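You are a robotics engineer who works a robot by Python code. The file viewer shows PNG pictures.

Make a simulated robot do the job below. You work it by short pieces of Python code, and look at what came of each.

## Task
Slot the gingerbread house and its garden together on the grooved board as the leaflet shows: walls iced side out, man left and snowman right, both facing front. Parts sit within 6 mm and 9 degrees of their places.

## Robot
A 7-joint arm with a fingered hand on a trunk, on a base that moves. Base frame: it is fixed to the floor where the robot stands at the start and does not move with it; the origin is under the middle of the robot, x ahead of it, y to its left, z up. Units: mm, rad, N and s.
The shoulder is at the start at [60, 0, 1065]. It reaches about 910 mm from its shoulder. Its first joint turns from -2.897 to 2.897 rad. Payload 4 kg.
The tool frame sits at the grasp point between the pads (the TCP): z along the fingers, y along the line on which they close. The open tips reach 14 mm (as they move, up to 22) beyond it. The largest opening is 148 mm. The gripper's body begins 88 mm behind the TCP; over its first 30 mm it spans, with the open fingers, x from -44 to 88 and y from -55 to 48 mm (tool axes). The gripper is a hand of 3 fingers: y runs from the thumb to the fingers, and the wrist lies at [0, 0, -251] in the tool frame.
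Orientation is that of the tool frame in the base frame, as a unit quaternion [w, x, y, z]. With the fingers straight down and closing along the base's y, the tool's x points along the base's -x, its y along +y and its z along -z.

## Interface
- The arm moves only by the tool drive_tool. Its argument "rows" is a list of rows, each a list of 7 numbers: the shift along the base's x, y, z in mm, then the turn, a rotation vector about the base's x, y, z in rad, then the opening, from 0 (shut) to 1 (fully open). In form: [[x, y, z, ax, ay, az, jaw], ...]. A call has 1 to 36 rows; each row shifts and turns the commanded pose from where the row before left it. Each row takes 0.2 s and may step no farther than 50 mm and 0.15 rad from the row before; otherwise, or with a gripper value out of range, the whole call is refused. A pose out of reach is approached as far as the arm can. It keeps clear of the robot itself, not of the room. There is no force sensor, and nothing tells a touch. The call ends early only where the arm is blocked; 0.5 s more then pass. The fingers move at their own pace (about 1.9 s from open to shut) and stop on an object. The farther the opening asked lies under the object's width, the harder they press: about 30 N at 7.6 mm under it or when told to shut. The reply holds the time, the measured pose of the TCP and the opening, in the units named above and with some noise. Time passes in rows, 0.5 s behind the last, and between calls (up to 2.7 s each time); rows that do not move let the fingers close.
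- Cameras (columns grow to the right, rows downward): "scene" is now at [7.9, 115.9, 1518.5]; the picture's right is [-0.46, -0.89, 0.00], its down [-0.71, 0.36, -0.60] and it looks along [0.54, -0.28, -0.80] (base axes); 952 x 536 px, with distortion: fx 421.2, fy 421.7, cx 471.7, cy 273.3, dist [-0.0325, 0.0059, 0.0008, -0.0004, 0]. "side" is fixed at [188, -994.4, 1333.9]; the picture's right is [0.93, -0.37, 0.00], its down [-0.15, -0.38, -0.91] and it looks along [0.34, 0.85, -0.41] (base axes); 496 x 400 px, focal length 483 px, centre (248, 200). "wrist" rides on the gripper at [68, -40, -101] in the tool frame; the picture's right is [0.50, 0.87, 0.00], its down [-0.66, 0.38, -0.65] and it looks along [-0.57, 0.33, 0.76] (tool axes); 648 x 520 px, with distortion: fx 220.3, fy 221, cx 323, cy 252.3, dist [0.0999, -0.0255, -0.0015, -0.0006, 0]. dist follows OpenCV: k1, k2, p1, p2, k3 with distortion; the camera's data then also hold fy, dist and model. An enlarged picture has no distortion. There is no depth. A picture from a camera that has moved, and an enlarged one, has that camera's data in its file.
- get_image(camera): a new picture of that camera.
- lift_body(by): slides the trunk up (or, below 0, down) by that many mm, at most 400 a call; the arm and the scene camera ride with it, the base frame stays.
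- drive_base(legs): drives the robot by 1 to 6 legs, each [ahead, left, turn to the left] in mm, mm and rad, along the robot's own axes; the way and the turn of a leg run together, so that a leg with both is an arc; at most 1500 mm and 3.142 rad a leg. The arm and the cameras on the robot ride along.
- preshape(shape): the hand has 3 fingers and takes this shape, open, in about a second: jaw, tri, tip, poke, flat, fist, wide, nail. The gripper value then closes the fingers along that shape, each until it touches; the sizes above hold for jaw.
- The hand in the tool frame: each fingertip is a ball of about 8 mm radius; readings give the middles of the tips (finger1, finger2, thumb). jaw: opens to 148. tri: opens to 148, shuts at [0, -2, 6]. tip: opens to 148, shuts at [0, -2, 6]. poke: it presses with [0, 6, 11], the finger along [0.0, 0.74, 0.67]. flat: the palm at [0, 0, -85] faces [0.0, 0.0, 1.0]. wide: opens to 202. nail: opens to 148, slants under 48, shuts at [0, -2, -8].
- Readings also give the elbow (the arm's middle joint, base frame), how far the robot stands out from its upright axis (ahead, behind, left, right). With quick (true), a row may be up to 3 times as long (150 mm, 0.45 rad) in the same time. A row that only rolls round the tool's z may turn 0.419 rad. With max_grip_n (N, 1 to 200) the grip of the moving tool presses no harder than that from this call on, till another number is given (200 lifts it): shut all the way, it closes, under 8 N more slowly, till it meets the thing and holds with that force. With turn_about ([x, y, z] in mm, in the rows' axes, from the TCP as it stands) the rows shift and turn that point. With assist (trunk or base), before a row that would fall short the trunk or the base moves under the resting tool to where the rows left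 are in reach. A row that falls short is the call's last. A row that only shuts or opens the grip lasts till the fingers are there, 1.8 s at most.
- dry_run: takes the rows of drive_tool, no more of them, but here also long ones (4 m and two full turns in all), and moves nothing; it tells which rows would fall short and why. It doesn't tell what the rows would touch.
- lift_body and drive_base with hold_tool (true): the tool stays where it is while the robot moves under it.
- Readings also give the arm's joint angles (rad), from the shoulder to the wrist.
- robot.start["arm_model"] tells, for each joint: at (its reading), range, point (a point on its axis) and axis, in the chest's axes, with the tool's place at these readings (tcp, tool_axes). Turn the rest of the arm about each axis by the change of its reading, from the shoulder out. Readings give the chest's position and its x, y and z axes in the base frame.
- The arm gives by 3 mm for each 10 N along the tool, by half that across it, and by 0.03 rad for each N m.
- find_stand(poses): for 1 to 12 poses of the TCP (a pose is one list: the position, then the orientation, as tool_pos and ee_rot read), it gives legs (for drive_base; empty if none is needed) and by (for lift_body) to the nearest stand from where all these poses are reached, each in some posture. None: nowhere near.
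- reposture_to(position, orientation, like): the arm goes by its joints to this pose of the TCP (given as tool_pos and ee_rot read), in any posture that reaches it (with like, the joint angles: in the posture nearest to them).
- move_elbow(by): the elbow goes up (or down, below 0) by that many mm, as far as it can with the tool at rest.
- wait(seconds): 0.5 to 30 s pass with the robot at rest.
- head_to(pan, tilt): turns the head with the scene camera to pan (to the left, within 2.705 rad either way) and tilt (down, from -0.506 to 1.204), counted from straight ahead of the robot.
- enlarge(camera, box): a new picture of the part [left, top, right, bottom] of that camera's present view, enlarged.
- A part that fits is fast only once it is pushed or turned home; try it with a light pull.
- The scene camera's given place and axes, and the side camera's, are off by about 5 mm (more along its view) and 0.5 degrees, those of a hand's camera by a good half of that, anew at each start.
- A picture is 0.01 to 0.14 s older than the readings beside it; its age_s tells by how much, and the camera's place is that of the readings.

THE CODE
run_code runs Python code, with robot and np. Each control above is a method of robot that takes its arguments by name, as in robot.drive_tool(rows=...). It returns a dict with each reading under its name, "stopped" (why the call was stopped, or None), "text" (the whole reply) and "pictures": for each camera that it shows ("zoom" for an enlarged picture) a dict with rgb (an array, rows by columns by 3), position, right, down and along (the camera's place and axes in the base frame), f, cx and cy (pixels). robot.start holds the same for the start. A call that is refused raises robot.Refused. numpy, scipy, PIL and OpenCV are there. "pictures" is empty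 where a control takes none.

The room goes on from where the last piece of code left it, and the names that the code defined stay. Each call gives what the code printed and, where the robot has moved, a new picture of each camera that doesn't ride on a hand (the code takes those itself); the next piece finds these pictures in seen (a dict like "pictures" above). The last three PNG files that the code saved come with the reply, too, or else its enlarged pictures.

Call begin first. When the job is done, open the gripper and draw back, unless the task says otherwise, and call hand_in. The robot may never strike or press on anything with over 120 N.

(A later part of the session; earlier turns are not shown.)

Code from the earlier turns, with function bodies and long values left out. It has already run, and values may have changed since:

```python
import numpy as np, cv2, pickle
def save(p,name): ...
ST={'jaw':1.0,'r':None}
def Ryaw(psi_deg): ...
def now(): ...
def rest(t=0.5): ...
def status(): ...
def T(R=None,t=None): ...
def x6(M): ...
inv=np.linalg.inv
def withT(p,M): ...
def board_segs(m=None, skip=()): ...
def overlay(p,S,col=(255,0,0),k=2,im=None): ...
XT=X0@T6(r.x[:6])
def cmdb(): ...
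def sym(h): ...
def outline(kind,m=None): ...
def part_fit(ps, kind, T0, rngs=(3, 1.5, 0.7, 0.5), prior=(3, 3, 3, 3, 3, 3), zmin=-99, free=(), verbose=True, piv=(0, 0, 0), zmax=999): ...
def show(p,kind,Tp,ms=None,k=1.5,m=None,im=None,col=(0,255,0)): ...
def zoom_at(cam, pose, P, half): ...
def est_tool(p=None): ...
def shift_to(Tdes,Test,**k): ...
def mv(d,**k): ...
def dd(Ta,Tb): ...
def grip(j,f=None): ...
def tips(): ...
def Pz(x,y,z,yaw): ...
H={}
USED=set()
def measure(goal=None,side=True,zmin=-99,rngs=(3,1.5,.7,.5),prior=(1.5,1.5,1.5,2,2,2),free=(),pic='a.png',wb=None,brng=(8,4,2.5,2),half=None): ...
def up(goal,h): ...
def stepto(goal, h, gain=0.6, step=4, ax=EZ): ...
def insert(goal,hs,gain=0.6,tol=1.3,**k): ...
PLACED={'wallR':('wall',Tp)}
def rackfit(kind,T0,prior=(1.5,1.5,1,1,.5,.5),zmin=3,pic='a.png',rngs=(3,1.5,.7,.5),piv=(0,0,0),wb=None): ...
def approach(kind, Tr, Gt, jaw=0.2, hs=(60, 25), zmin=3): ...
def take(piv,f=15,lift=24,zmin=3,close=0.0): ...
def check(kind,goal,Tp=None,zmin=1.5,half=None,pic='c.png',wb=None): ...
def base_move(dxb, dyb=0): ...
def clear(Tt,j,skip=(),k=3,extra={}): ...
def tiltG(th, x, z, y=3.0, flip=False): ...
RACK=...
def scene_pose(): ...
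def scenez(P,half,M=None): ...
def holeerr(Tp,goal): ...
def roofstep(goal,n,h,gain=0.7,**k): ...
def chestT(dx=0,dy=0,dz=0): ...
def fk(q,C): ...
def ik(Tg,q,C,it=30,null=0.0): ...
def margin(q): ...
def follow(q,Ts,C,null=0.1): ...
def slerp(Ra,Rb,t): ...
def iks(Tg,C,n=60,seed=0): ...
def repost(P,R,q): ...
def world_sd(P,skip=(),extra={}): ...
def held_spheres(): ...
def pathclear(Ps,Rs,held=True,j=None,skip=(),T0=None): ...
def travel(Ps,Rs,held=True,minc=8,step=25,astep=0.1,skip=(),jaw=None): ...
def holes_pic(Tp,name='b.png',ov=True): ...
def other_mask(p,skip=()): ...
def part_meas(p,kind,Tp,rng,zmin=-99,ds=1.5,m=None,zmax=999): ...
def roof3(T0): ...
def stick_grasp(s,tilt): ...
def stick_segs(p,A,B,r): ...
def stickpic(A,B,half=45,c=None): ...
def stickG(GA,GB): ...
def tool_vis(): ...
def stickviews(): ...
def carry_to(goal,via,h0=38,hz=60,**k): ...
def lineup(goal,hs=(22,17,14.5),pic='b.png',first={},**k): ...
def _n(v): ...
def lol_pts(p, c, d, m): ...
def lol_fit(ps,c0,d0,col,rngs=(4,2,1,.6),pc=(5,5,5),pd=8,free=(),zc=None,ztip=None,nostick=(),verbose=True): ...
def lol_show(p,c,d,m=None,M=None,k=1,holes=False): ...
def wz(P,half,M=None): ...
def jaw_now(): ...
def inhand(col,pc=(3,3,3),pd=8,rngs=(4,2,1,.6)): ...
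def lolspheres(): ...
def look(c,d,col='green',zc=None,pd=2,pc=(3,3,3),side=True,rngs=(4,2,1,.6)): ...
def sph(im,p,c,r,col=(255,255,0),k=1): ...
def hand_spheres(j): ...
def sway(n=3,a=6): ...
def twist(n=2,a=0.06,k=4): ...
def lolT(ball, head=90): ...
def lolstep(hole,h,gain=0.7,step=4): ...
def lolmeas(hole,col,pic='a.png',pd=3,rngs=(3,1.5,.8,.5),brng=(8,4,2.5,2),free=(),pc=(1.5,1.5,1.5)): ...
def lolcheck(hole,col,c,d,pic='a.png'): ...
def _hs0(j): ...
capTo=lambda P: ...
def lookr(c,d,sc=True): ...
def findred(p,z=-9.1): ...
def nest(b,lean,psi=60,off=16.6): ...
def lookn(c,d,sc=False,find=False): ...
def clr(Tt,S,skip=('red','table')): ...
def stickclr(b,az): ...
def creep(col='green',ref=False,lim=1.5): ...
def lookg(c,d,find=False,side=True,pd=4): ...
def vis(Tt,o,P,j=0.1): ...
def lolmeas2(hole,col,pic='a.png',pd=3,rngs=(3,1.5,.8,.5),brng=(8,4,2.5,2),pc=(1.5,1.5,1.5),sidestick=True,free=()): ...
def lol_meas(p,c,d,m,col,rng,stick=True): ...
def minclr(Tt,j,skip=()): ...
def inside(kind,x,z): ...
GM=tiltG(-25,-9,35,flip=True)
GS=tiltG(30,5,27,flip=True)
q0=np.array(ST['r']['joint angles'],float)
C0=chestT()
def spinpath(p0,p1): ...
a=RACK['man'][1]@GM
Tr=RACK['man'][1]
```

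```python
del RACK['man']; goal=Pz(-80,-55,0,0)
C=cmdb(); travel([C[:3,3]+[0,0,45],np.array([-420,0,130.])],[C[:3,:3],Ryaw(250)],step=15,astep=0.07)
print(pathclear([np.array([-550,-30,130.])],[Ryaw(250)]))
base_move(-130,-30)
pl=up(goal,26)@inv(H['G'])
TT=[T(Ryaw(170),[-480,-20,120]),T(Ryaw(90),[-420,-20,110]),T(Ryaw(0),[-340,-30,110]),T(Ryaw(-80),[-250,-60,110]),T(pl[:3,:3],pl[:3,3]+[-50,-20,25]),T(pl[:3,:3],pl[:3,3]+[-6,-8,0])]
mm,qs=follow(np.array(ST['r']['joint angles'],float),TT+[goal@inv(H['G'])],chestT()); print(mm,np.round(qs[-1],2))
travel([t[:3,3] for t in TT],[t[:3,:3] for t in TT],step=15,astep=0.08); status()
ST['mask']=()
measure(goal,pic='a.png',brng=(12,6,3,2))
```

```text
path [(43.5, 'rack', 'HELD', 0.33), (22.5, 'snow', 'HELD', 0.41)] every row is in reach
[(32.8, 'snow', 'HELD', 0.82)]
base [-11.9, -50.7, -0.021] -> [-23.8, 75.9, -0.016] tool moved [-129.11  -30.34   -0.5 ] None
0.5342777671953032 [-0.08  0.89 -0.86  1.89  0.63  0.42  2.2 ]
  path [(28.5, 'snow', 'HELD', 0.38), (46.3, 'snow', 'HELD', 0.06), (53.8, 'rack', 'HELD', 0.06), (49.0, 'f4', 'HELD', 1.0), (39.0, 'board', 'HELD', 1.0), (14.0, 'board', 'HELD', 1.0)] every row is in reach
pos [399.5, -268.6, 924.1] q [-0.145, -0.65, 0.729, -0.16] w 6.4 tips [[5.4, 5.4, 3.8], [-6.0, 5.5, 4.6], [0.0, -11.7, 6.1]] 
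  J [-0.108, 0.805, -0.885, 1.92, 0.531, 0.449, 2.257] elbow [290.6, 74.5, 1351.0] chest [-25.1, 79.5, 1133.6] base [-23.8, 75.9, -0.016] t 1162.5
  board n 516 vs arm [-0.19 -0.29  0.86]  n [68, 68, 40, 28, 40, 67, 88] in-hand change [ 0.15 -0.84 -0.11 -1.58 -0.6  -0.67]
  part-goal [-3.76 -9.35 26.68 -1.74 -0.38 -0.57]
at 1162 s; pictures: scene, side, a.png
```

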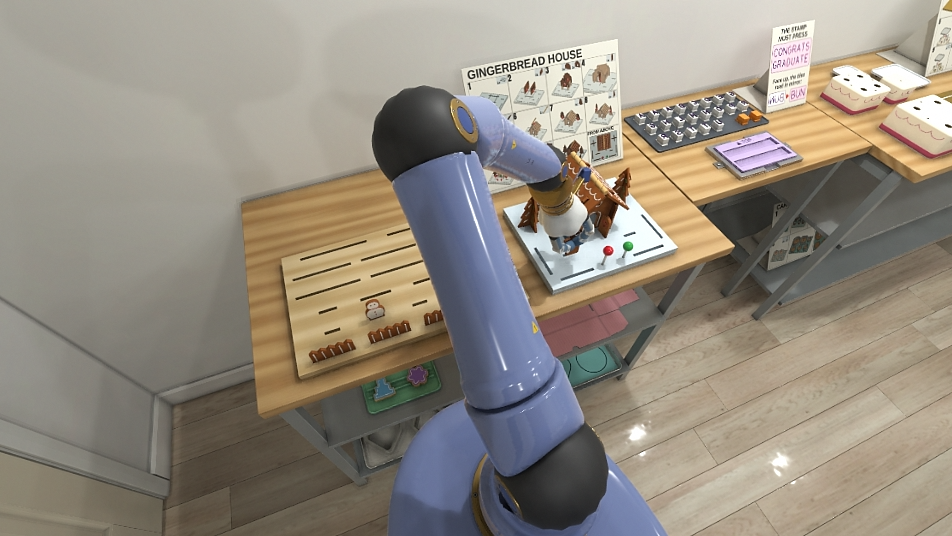

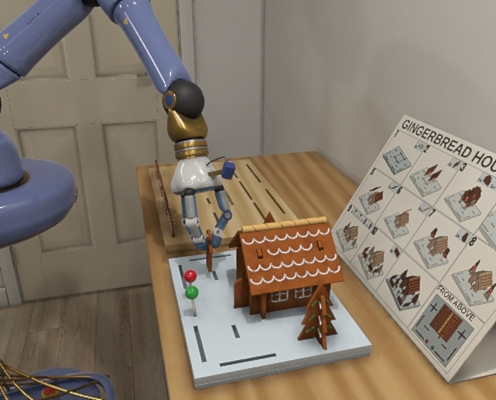

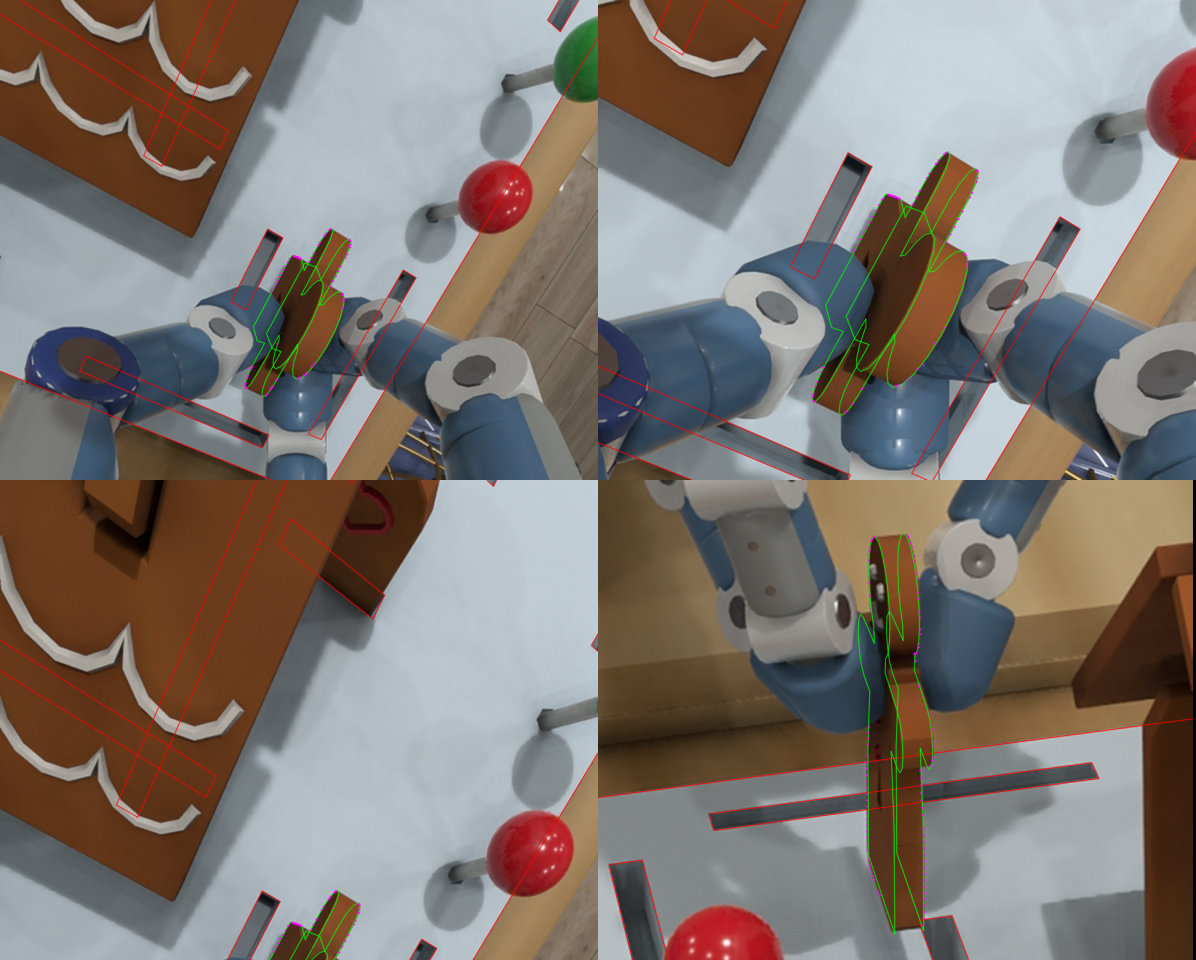

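```python
for h in (22,14,7,0): print(h,clear(up(goal,h)@inv(H['G']),0.02,k=2))
print('release',clear(goal@inv(H['G']),0.17,k=2))
assert min(clear(up(goal,h)@inv(H['G']),0.02,k=1)[0][0] for h in (22,17,14,7,0))>3
lineup(goal,hs=(21,17,14.5),pic='a.png')
```

```text
22 [(9.7, 'roofL', 'thtip'), (34.8, 'gF', 'thtip')]
14 [(9.1, 'roofL', 'thtip'), (33.3, 'board', 'f2tip')]
7 [(9.5, 'roofL', 'thtip'), (26.3, 'board', 'f2tip')]
0 [(10.9, 'roofL', 'thtip'), (19.3, 'board', 'f2tip')]
release [(9.1, 'roofL', 'thtip'), (14.9, 'board', 'f2tip')]
  board n 524 vs arm [-0.2  -0.28  0.86]  n [68, 67, 40, 27, 38, 67, 88] in-hand change [-0.    0.01  0.07  0.    0.   -0.  ]
  part-goal [-3.77 -9.34 26.74 -1.74 -0.38 -0.57]
  board n 485 vs arm [-0.21 -0.95 -0.08]  n [56, 53, 25, 14, 27, 54, 81] in-hand change [ 0.17  0.04  0.25 -0.05 -0.22 -0.02]
  part-goal [-1.59 -0.15 21.69 -0.1  -0.39  0.19]
  board n 460 vs arm [-0.33 -0.87  0.08]  n [49, 55, 18, 5, 29, 50, 90] in-hand change [ 0.85 -0.26  0.14 -0.43 -0.88  0.16]
  part-goal [ 0.25  0.12 16.89 -0.35 -0.78 -0.15]
  board n 453 vs arm [ 0.21 -0.36 -0.02]  n [49, 43, 20, 7, 28, 54, 85] in-hand change [-0.67  0.07  0.08  0.09  0.69 -0.08]
  part-goal [-0.51  0.16 15.2  -0.08  0.39  0.26]
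at 1166 s; pictures: scene, side, a.png
```

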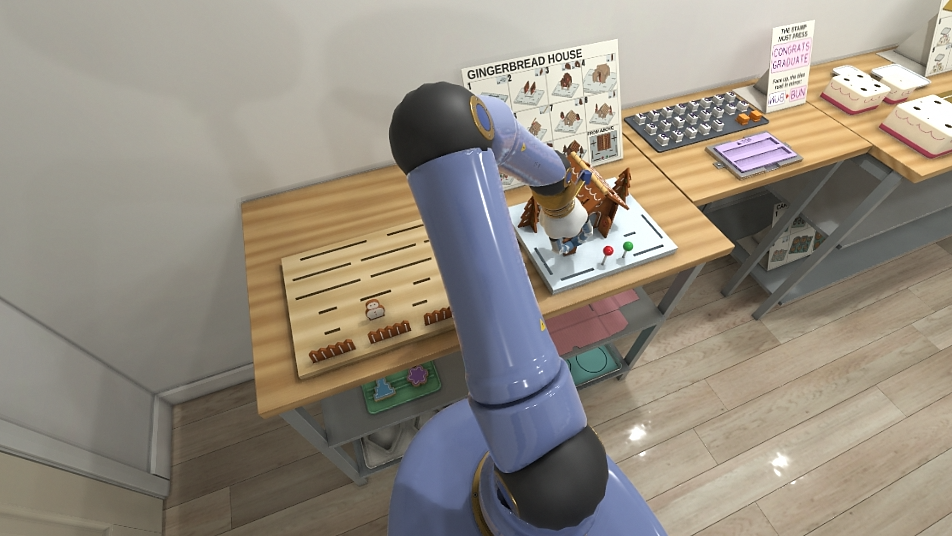

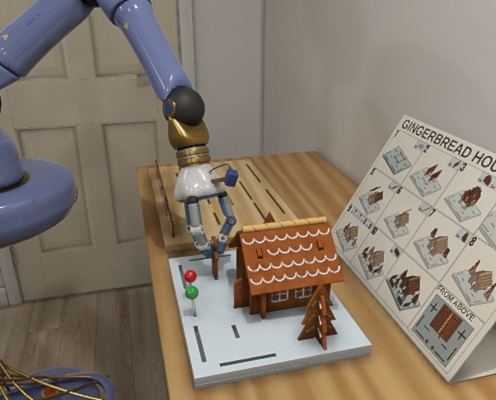

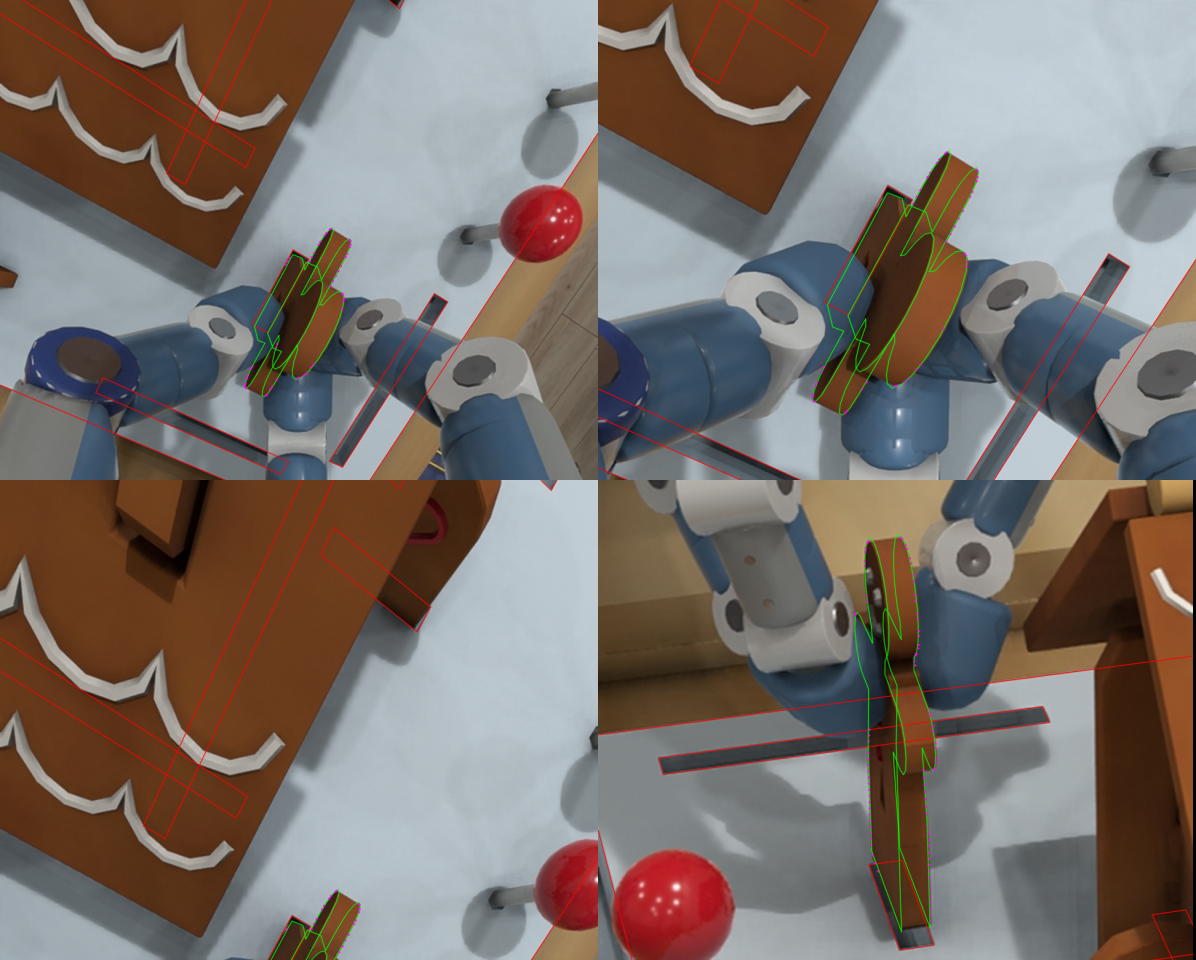

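```python
ok=insert(goal,(10.5,6,1.5),gain=0.5); print(ok)
```

```text
board n 437 vs arm [-0.54 -1.41  0.16]  n [51, 47, 17, 4, 31, 44, 78] in-hand change [ 0.09 -0.03  0.14 -0.11 -0.09 -0.02]
  part-goal [-0.28 -0.11 10.78 -0.21  0.3  -0.14]
  board n 419 vs arm [-0.98 -0.72  0.34]  n [50, 46, 19, 4, 32, 45, 74] in-hand change [-0.   -0.   -0.23  0.08 -0.13  0.03]
  part-goal [-0.42  0.12  5.03 -0.15  0.16 -0.23]
  board n 398 vs arm [-0.4  -0.08 -0.15]  n [53, 44, 17, 4, 31, 48, 67] in-hand change [ 0.27 -0.07  0.07 -0.16 -0.22 -0.04]
  part-goal [ 0.64  0.28  2.14 -0.14 -0.58  0.08]
True
at 1169 s; pictures: scene, side, a.png
```

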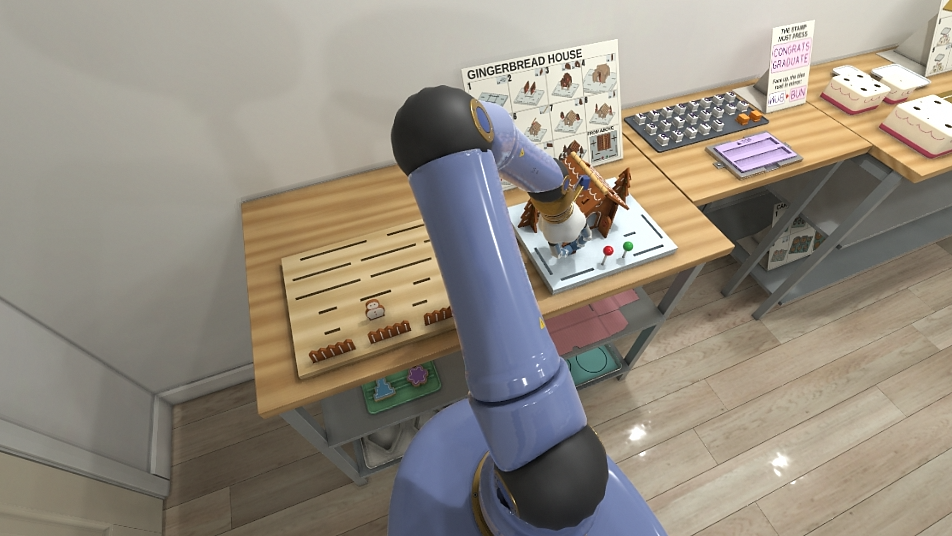

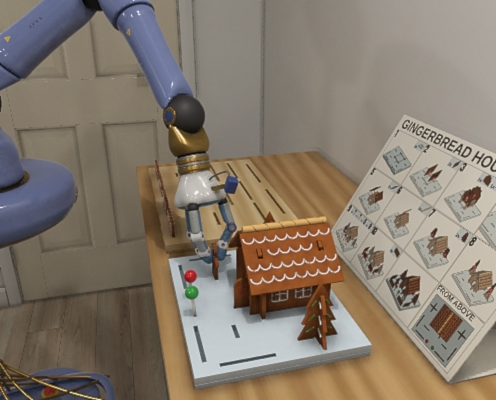

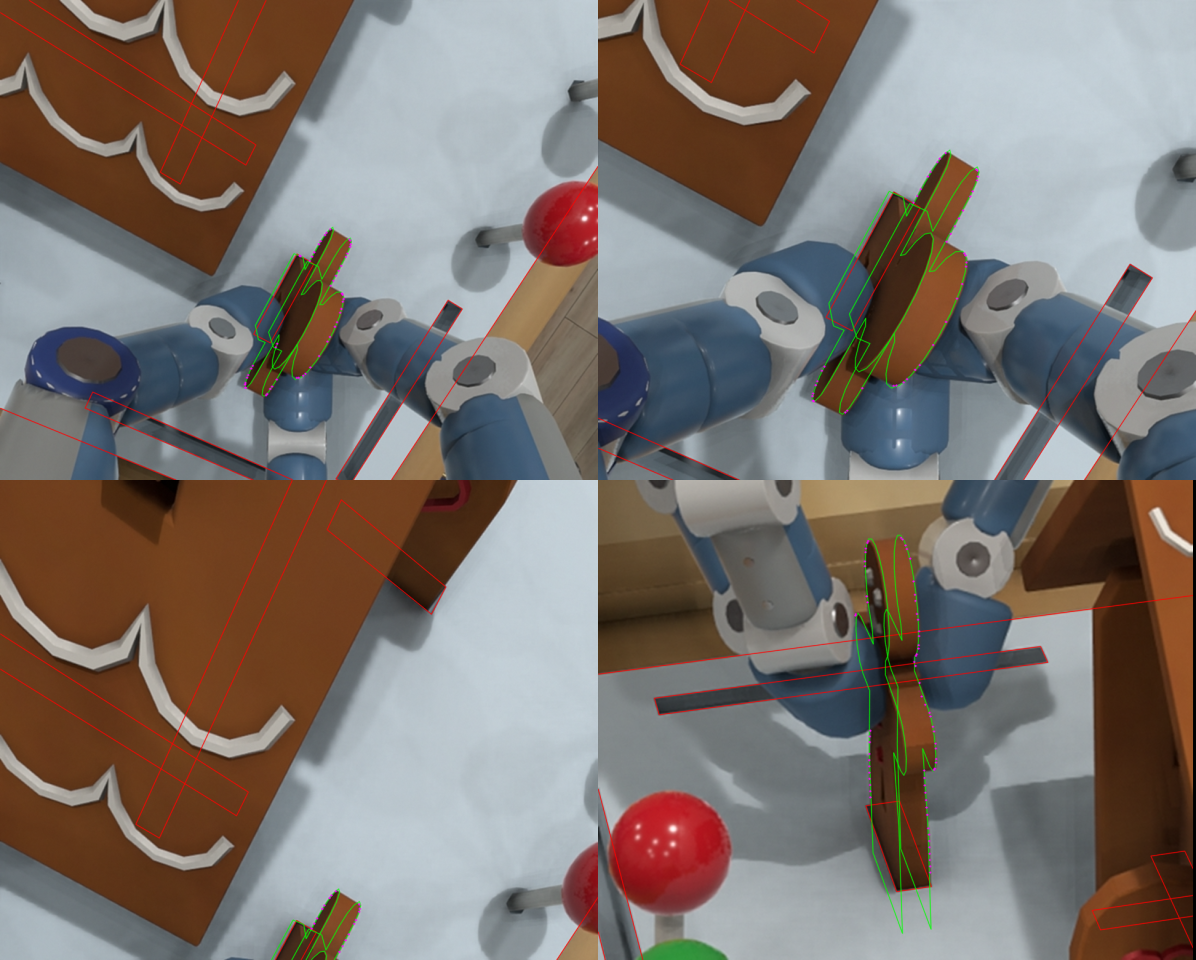

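```python
def finish2(name,goal,way,jaw=0.18,zmin=1.5,seat=-0.4):
    stepto(goal,seat,gain=0.4); Tp=measure(goal,zmin=zmin,pic=None)
    C=cmdb(); pc=pathclear([H['Tt'][:3,3]+np.array(way,float)],[H['Tt'][:3,:3]],held=False,j=jaw,T0=H['Tt']); print('  way out',pc)
    assert pc[0][0]>2.5
    grip(jaw); rest(); Tp=measure(goal,zmin=zmin,pic=None)
    mv(way,step=6); rest(); USED.add(name)
    PLACED[name]=(H['kind'],check(H['kind'],goal,Tp,zmin))
finish2('figL',goal,[-34,0,46])
```

```text
board n 384 vs arm [-0.62 -0.24 -0.19]  n [56, 52, 25, 9, 35, 50, 63] in-hand change [-0.41  0.25  0.24  0.35  0.27  0.15]
  part-goal [ 0.77  0.15  1.07  0.22 -0.36  0.26]
  way out [(12.2, 'roofL', 'thtip', 0.25)]
  board n 428 vs arm [-0.47 -0.54 -0.14]  n [65, 64, 24, 15, 37, 67, 72] in-hand change [-0.19 -1.26  1.1  -0.26 -0.47 -0.89]
  part-goal [ 0.74 -0.14  1.33 -0.05 -0.75 -0.66]
  FINAL man [-0.69 -0.06  1.31  0.21  1.28 -0.86] n [64, 57, 61, 10, 59, 70, 70]
at 1175 s; pictures: scene, side, c.png
```

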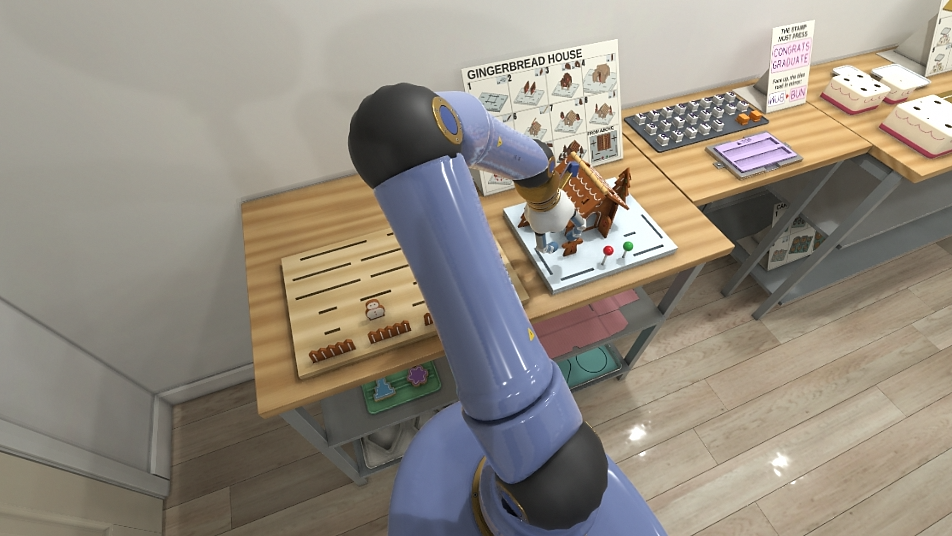

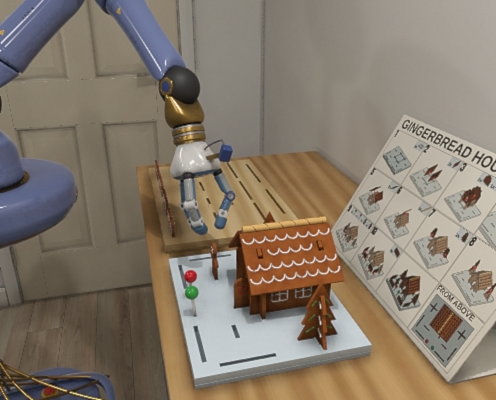

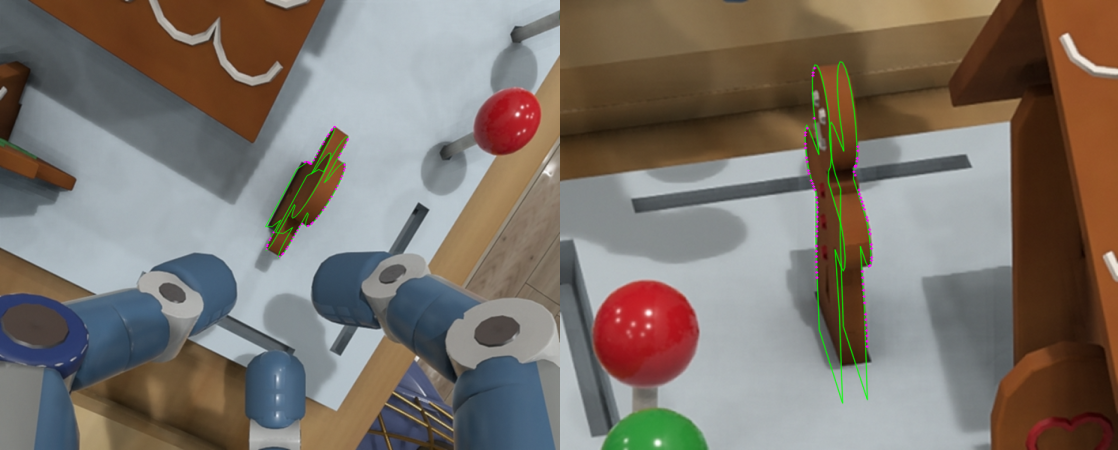

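```python
q0=np.array(ST['r']['joint angles'],float); a=RACK['snow'][1]@GS; gs=Pz(80,-55,0,0)
C=cmdb(); T1=T(C[:3,:3],C[:3,3]+[-25,-10,40]); T2=T(Ryaw(-85),[-260,-50,140])
mm,qs=follow(q0,[T1,T2],chestT()); print(mm)
for dx,dy in((0,0),(-100,0),(-150,-30),(-200,0)):
    Cc=chestT(dx,dy,0); m2,q2=follow(qs[-1],[up(a,100),a,up(a,60),T(Ryaw(-85),[-400,-50,130])],Cc)
    print(dx,dy,round(float(m2),2),np.round(q2[1],2) if len(q2)>1 else None)
    for ex in(-200,-120):
        Ce=chestT(ex-chestT()[0,3],0,0); m3,q3=follow(q2[-1],[T((gs@GS)[:3,:3],[90,-110,150]),gs@GS],Ce) if len(q2)==4 else (-1,[])
        print('     goal from',ex,round(float(m3),2),np.round(q3[-1],2) if len(q3) else None)
```

```text
0.5431418467458382
0 0 0.46 [-0.37  0.75 -0.6   2.02  1.25  1.    2.14]
     goal from -200 0.32 [ 0.55  1.15 -0.69  1.17  0.92  1.54  1.91]
     goal from -120 0.46 [ 0.35  1.03 -0.71  1.48  0.97  1.42  1.88]
-100 0 0.59 [-0.14  0.78 -0.62  1.97  1.13  1.08  2.02]
     goal from -200 0.34 [ 0.56  1.15 -0.66  1.17  0.9   1.53  1.92]
     goal from -120 0.47 [ 0.37  1.02 -0.68  1.48  0.94  1.4   1.89]
-150 -30 0.7 [-0.01  0.86 -0.61  1.8   1.07  1.17  2.04]
     goal from -200 0.34 [ 0.57  1.14 -0.65  1.17  0.89  1.53  1.92]
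     goal from -120 0.48 [ 0.37  1.02 -0.67  1.48  0.93  1.4   1.89]
-200 0 0.67 [ 0.09  0.85 -0.64  1.83  1.02  1.19  1.93]
     goal from -200 0.35 [ 0.57  1.14 -0.64  1.17  0.89  1.52  1.93]
     goal from -120 0.48 [ 0.38  1.01 -0.66  1.48  0.93  1.39  1.89]
at 1175 s; pictures: none, as the robot has not moved
```

```python
ST['mask']=None
travel([T1[:3,3],T2[:3,3],a[:3,3]+[0,0,90]],[T1[:3,:3],T2[:3,:3],a[:3,:3]],held=False,jaw=0.19)
print(dd(cmdb(),est_tool()))
ST['cmd']=now()
approach('snow',RACK['snow'][1],GS,jaw=0.19,hs=(68,42),zmin=3); tips()
```

```text
path [(31.5, 'figL', 'f1tip', 0.25), (74.6, 'figL', 'f1tip', 0.11), (44.1, 'snow', 'f1tip', 1.0)] every row is in reach
[-1.37  0.16 -2.7   0.12 -0.18 -0.28]
  rackfit n [66, 66, 45] part [-0.44  1.27  1.16  0.13  0.04 -0.54]
  above [-1.68 -0.33 41.65  0.35  0.03 -0.24]
  rackfit n [60, 51, 4] part [-1.06  0.34  1.54 -0.11 -0.08 -0.39]
  at [ 0.94  0.45  0.03 -0.31 -0.19 -0.07]
  rackfit n [59, 50, 4] part [-0.68  0.94  1.38  0.02 -0.02 -0.54]
  at [-0.59 -0.13 -0.42  0.41  0.21 -0.24]
w 28.3 [[19.0, 11.3, 6.2], [-18.5, 11.0, 6.0], [-0.2, -21.6, 5.8]]
at 1186 s; pictures: scene, side, a.png
```

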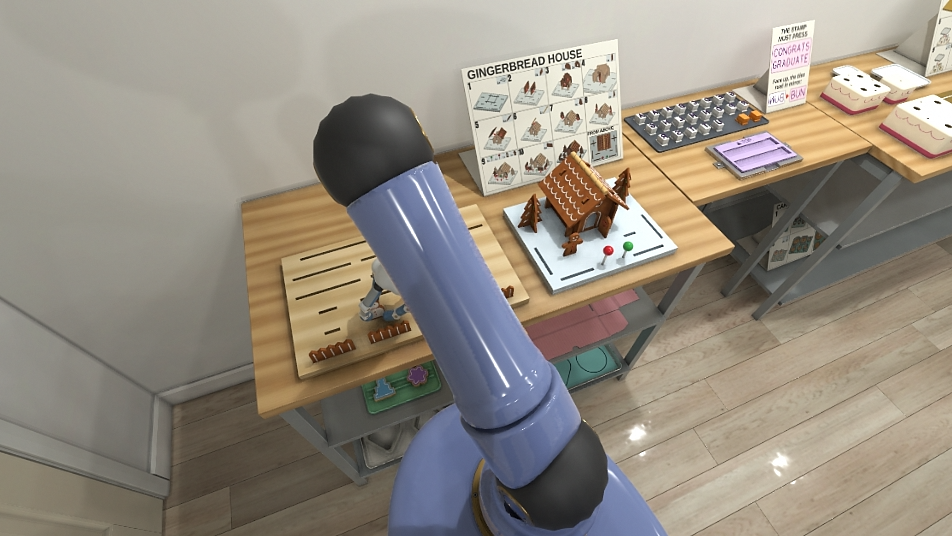

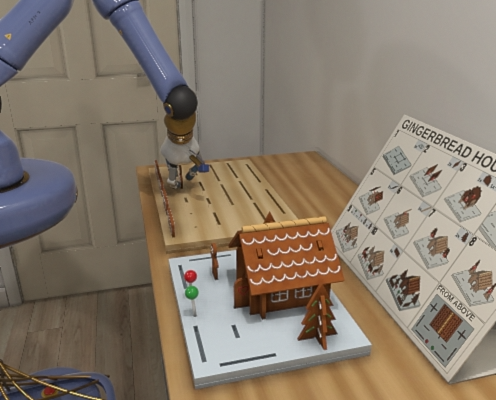

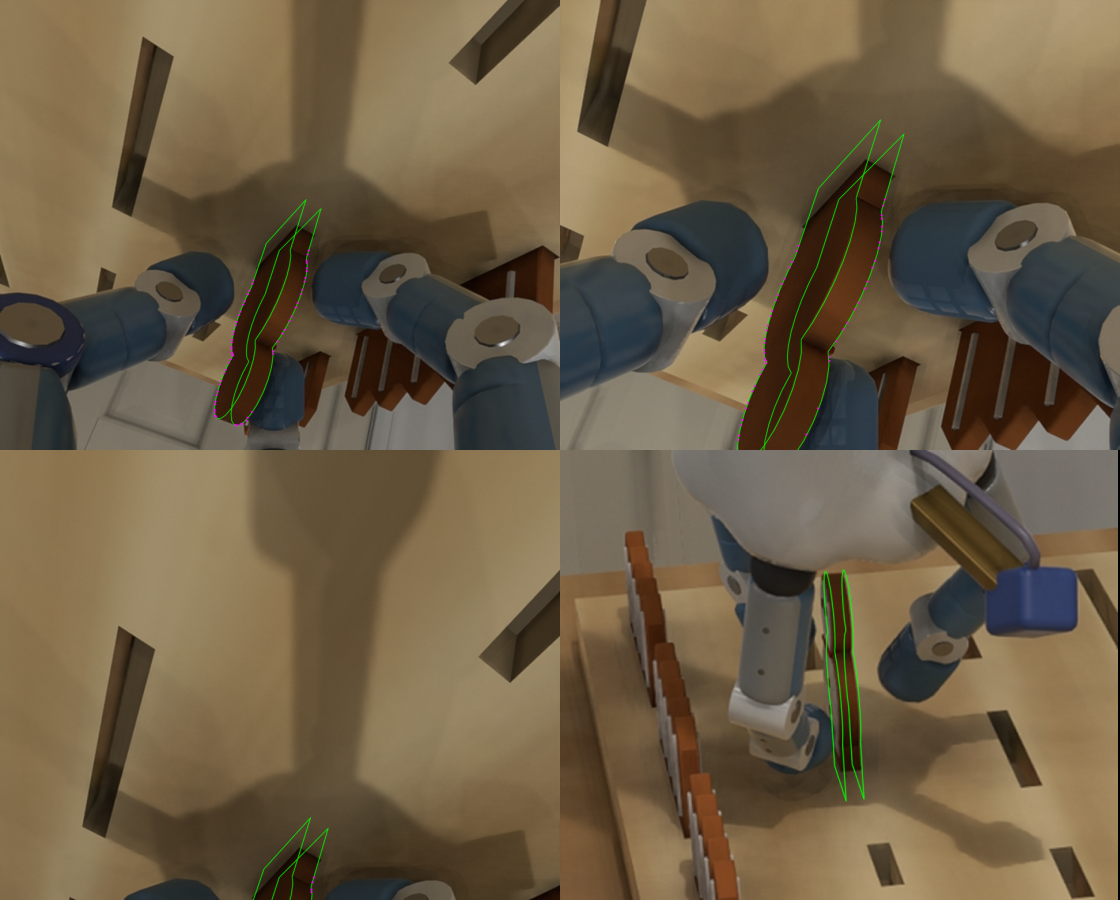

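```python
take((5,0,27),f=12,zmin=3)
print(dd(H['G'],inv(GS)))
goal=Pz(80,-55,0,0)
for h in (22,14,7,0): print(h,clear(up(goal,h)@inv(H['G']),0.02,k=2))
print('release',clear(goal@inv(H['G']),0.17,k=2))
```

```text
w 11.6 [[5.8, 5.0, 3.7], [-5.7, 5.2, 2.9], [-0.8, -11.6, 5.0]]
  rackfit n [42, 30, 4] part [-0.2   0.07  0.72 -1.17  0.33  0.51]
w 11.5 [[5.8, 5.0, 3.7], [-5.7, 5.2, 2.9], [-0.8, -11.6, 5.0]]
  rackfit n [79, 67, 36] part [ 1.43 -0.18  0.61 -1.42  0.97  1.55]
[ 0.82  0.22 -2.44 -3.46 -1.04 -0.03]
22 [(5.8, 'roofR', 'thtip'), (31.5, 'gF', 'thmid')]
14 [(6.3, 'roofR', 'thtip'), (24.1, 'board', 'f1tip')]
7 [(8.1, 'roofR', 'thmid'), (17.1, 'board', 'f1tip')]
0 [(10.1, 'board', 'f1tip'), (10.9, 'roofR', 'thmid')]
release [(5.1, 'board', 'f1tip'), (10.5, 'roofR', 'thmid')]
at 1191 s; pictures: scene, side, a.png
```

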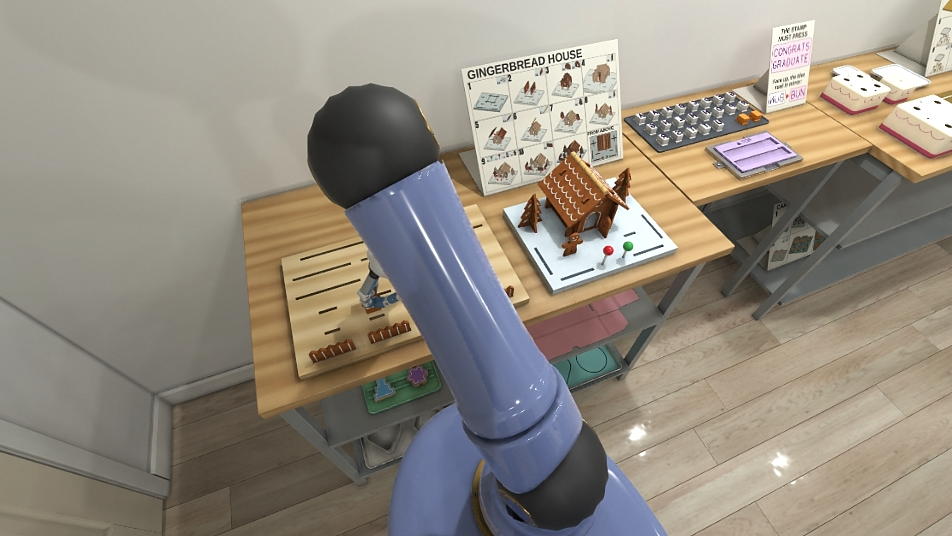

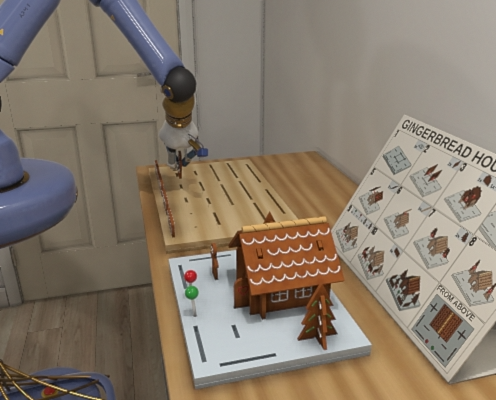

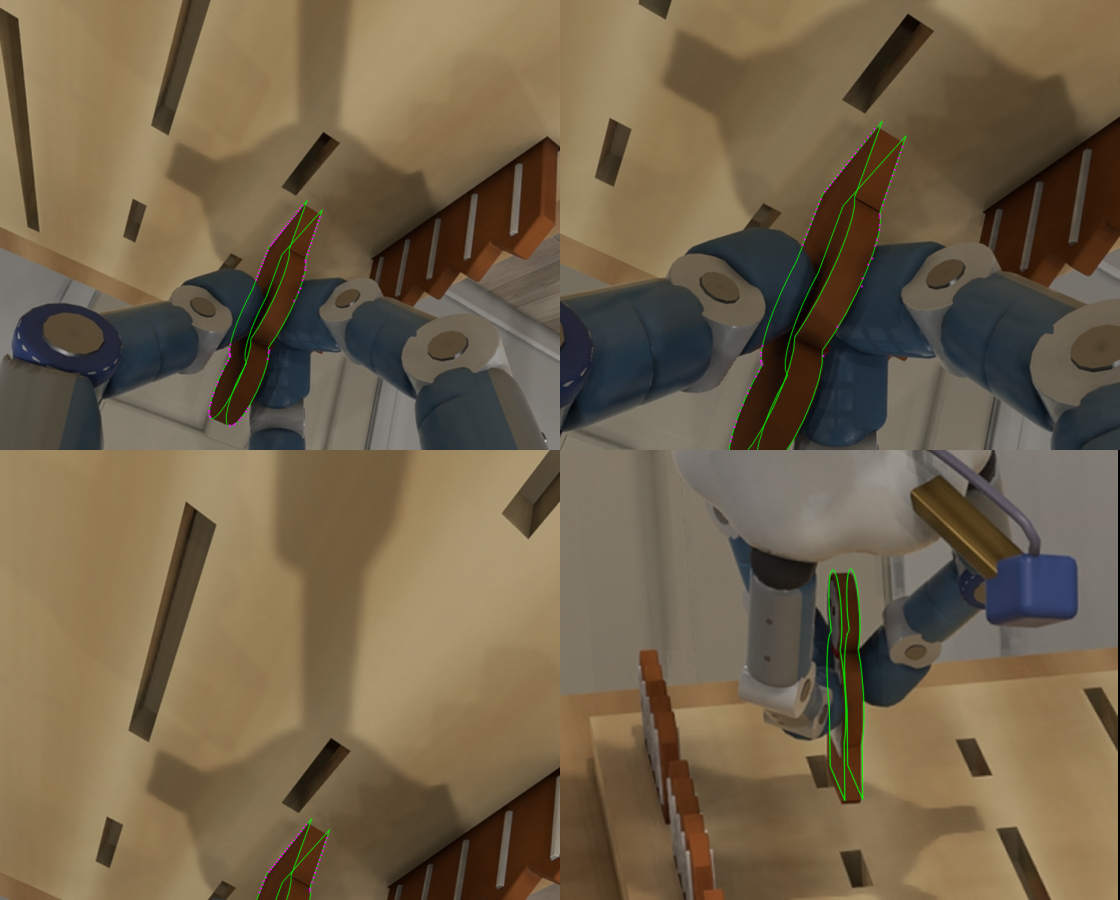

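```python
del RACK['snow']
C=cmdb(); travel([np.array([C[0,3],-60,125.])],[C[:3,:3]],step=15)
pc=pathclear([np.array([C[0,3]+265,-60,125.])],[C[:3,:3]]); print(pc); assert pc[0][0]>20
base_move(265,0); print(x6(chestT()))
pl=up(goal,27)@inv(H['G'])
Ps=[np.array([-200,-105,140.]),np.array([100,-105,140.]),pl[:3,3]+[10,-14,25],pl[:3,3]+[5,-8,0]]
travel(Ps,[pl[:3,:3]]*4,step=18)
ST['mask']=()
measure(goal,pic='a.png',brng=(12,6,3,2)); status()
```

```text
path [(43.4, 'rack', 'HELD', 0.25)] every row is in reach
[(66.4, 'f3', 'HELD', 0.45)]
base [-23.8, 75.9, -0.016] -> [-61.1, -182.9, -0.021] tool moved [266.46  -0.46  -1.1 ] None
[-119.72 -532.47  274.15   -0.01   -0.     96.09]
  path [(60.9, 'f4', 'HELD', 0.4), (44.7, 'redUp', 'HELD', 0.56), (31.2, 'roofR', 'thtip', 1.0), (15.0, 'board', 'HELD', 1.0)] every row is in reach
  board n 655 vs arm [ 0.44 -0.69  0.49]  n [77, 72, 41, 22, 40, 78, 21] in-hand change [ 1.1   0.04 -3.44  0.07 -3.31  0.38]
  part-goal [ 7.2  -7.6  22.19  0.31 -3.4   0.41]
pos [377.8, -450.7, 913.8] q [0.207, -0.635, 0.731, 0.141] w 11.2 tips [[5.8, 5.0, 3.7], [-5.7, 5.2, 2.9], [-0.8, -11.6, 5.0]] 
  J [0.363, 0.916, -0.681, 1.588, 0.939, 1.353, 1.85] elbow [253.1, -315.3, 1315.1] chest [-59.1, -184.6, 1132.3] base [-61.1, -182.9, -0.021] t 1204.2
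at 1204 s; pictures: scene, side, a.png
```

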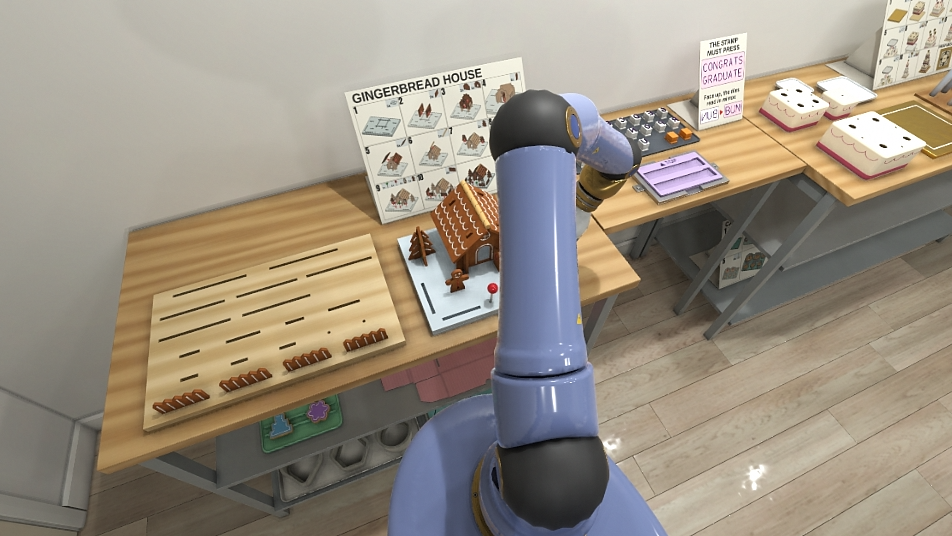

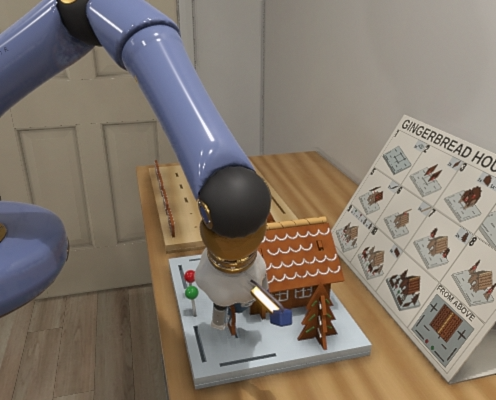

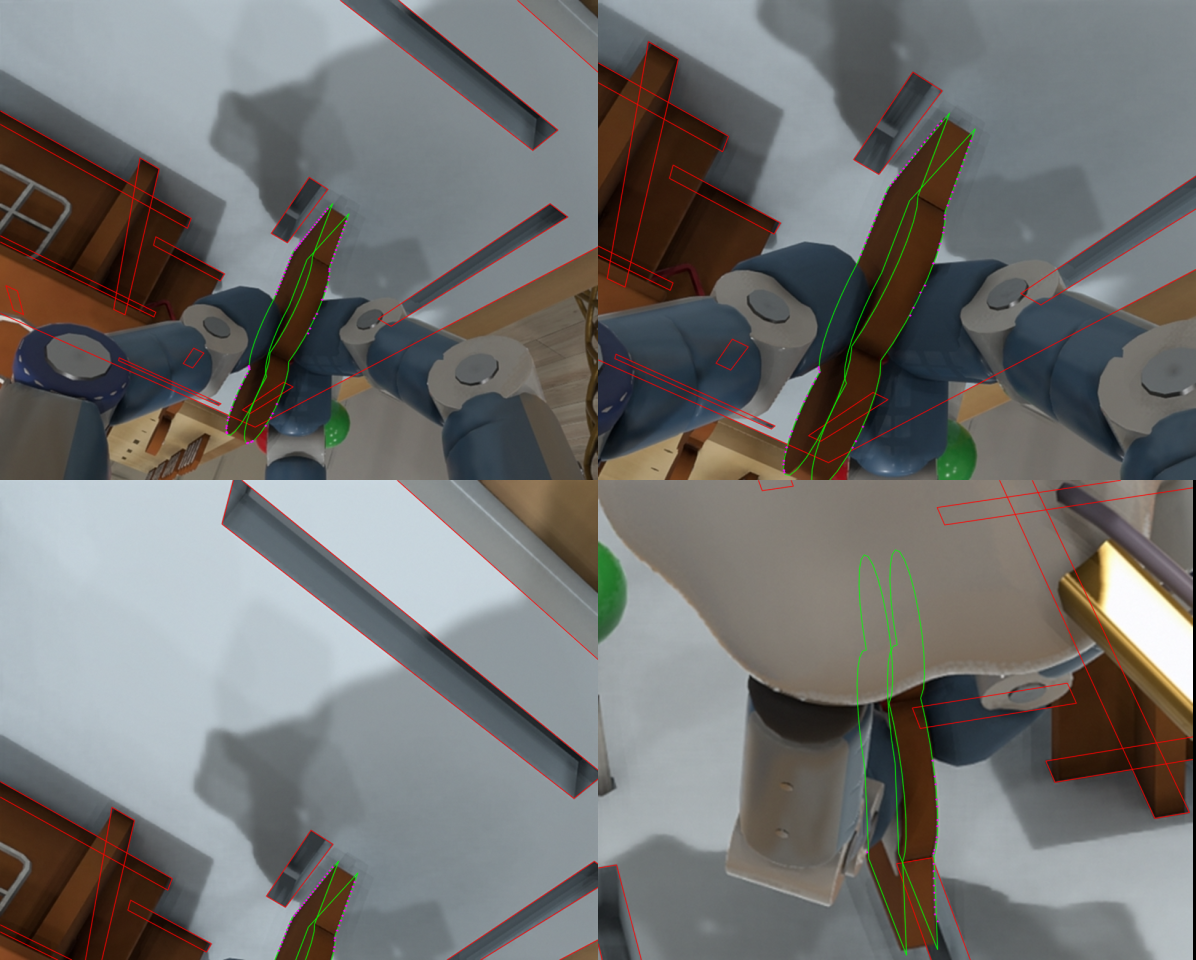

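```python
measure(goal,pic=None,prior=(3,3,3,3,3,3))
cl=[clear(up(goal,h)@inv(H['G']),0.02,k=1)[0] for h in (19,15,7,0)]; print(cl, clear(goal@inv(H['G']),0.17,k=2))
assert min(c[0] for c in cl)>3
stepto(goal,19,gain=0.9,step=5); measure(goal,pic=None)
stepto(goal,15,gain=0.6,step=4); measure(goal,pic='a.png')
Tp,m,ms=part_fit(H['ps'],'snow',H['Tp'],prior=(5,5,5,5,5,5),piv=(0,0,-12))
p=withT(zoom_at('wrist',H['Tt']@XT,[82,-55,2],24),H['Tt']@XT); save(show(p,'snow',H['Tp'],k=1.6,im=overlay(p,board_segs(),k=1.6)),'b.png')
```

```text
board n 657 vs arm [ 0.44 -0.69  0.5 ]  n [76, 72, 41, 23, 40, 82, 21] in-hand change [-0.04 -0.02 -0.07  0.04 -0.29  0.  ]
  part-goal [ 7.17 -7.61 22.12  0.35 -3.69  0.41]
[(7.1, 'roofR', 'thtip'), (7.3, 'roofR', 'thtip'), (9.2, 'roofR', 'thtip'), (11.7, 'roofR', 'thmid')] [(7.5, 'board', 'f1tip'), (11.1, 'roofR', 'thtip')]
  board n 566 vs arm [ 0.29 -0.53 -0.67]  n [82, 76, 41, 22, 38, 82, 23] in-hand change [-0.22 -0.05 -0.12  0.02  0.2  -0.08]
  part-goal [ 0.29 -2.1  19.47  0.18 -0.03 -0.04]
  board n 551 vs arm [ 0.18 -0.02 -0.23]  n [81, 77, 42, 22, 40, 84, 24] in-hand change [ 0.2   0.05  0.    0.02 -0.01  0.05]
  part-goal [ 0.42 -0.68 15.25  0.21 -0.03  0.01]
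snow n [81, 77, 42, 22, 40, 84, 24] med 0.05 pose [ 80.43 -55.67  15.26   0.2   -0.02   0.01] d [ 0.    0.    0.   -0.    0.01  0.  ] sd [0.23 0.04 0.12 0.09 0.43 0.1 ] {}
at 1207 s; pictures: scene, side, a.png, b.png
```

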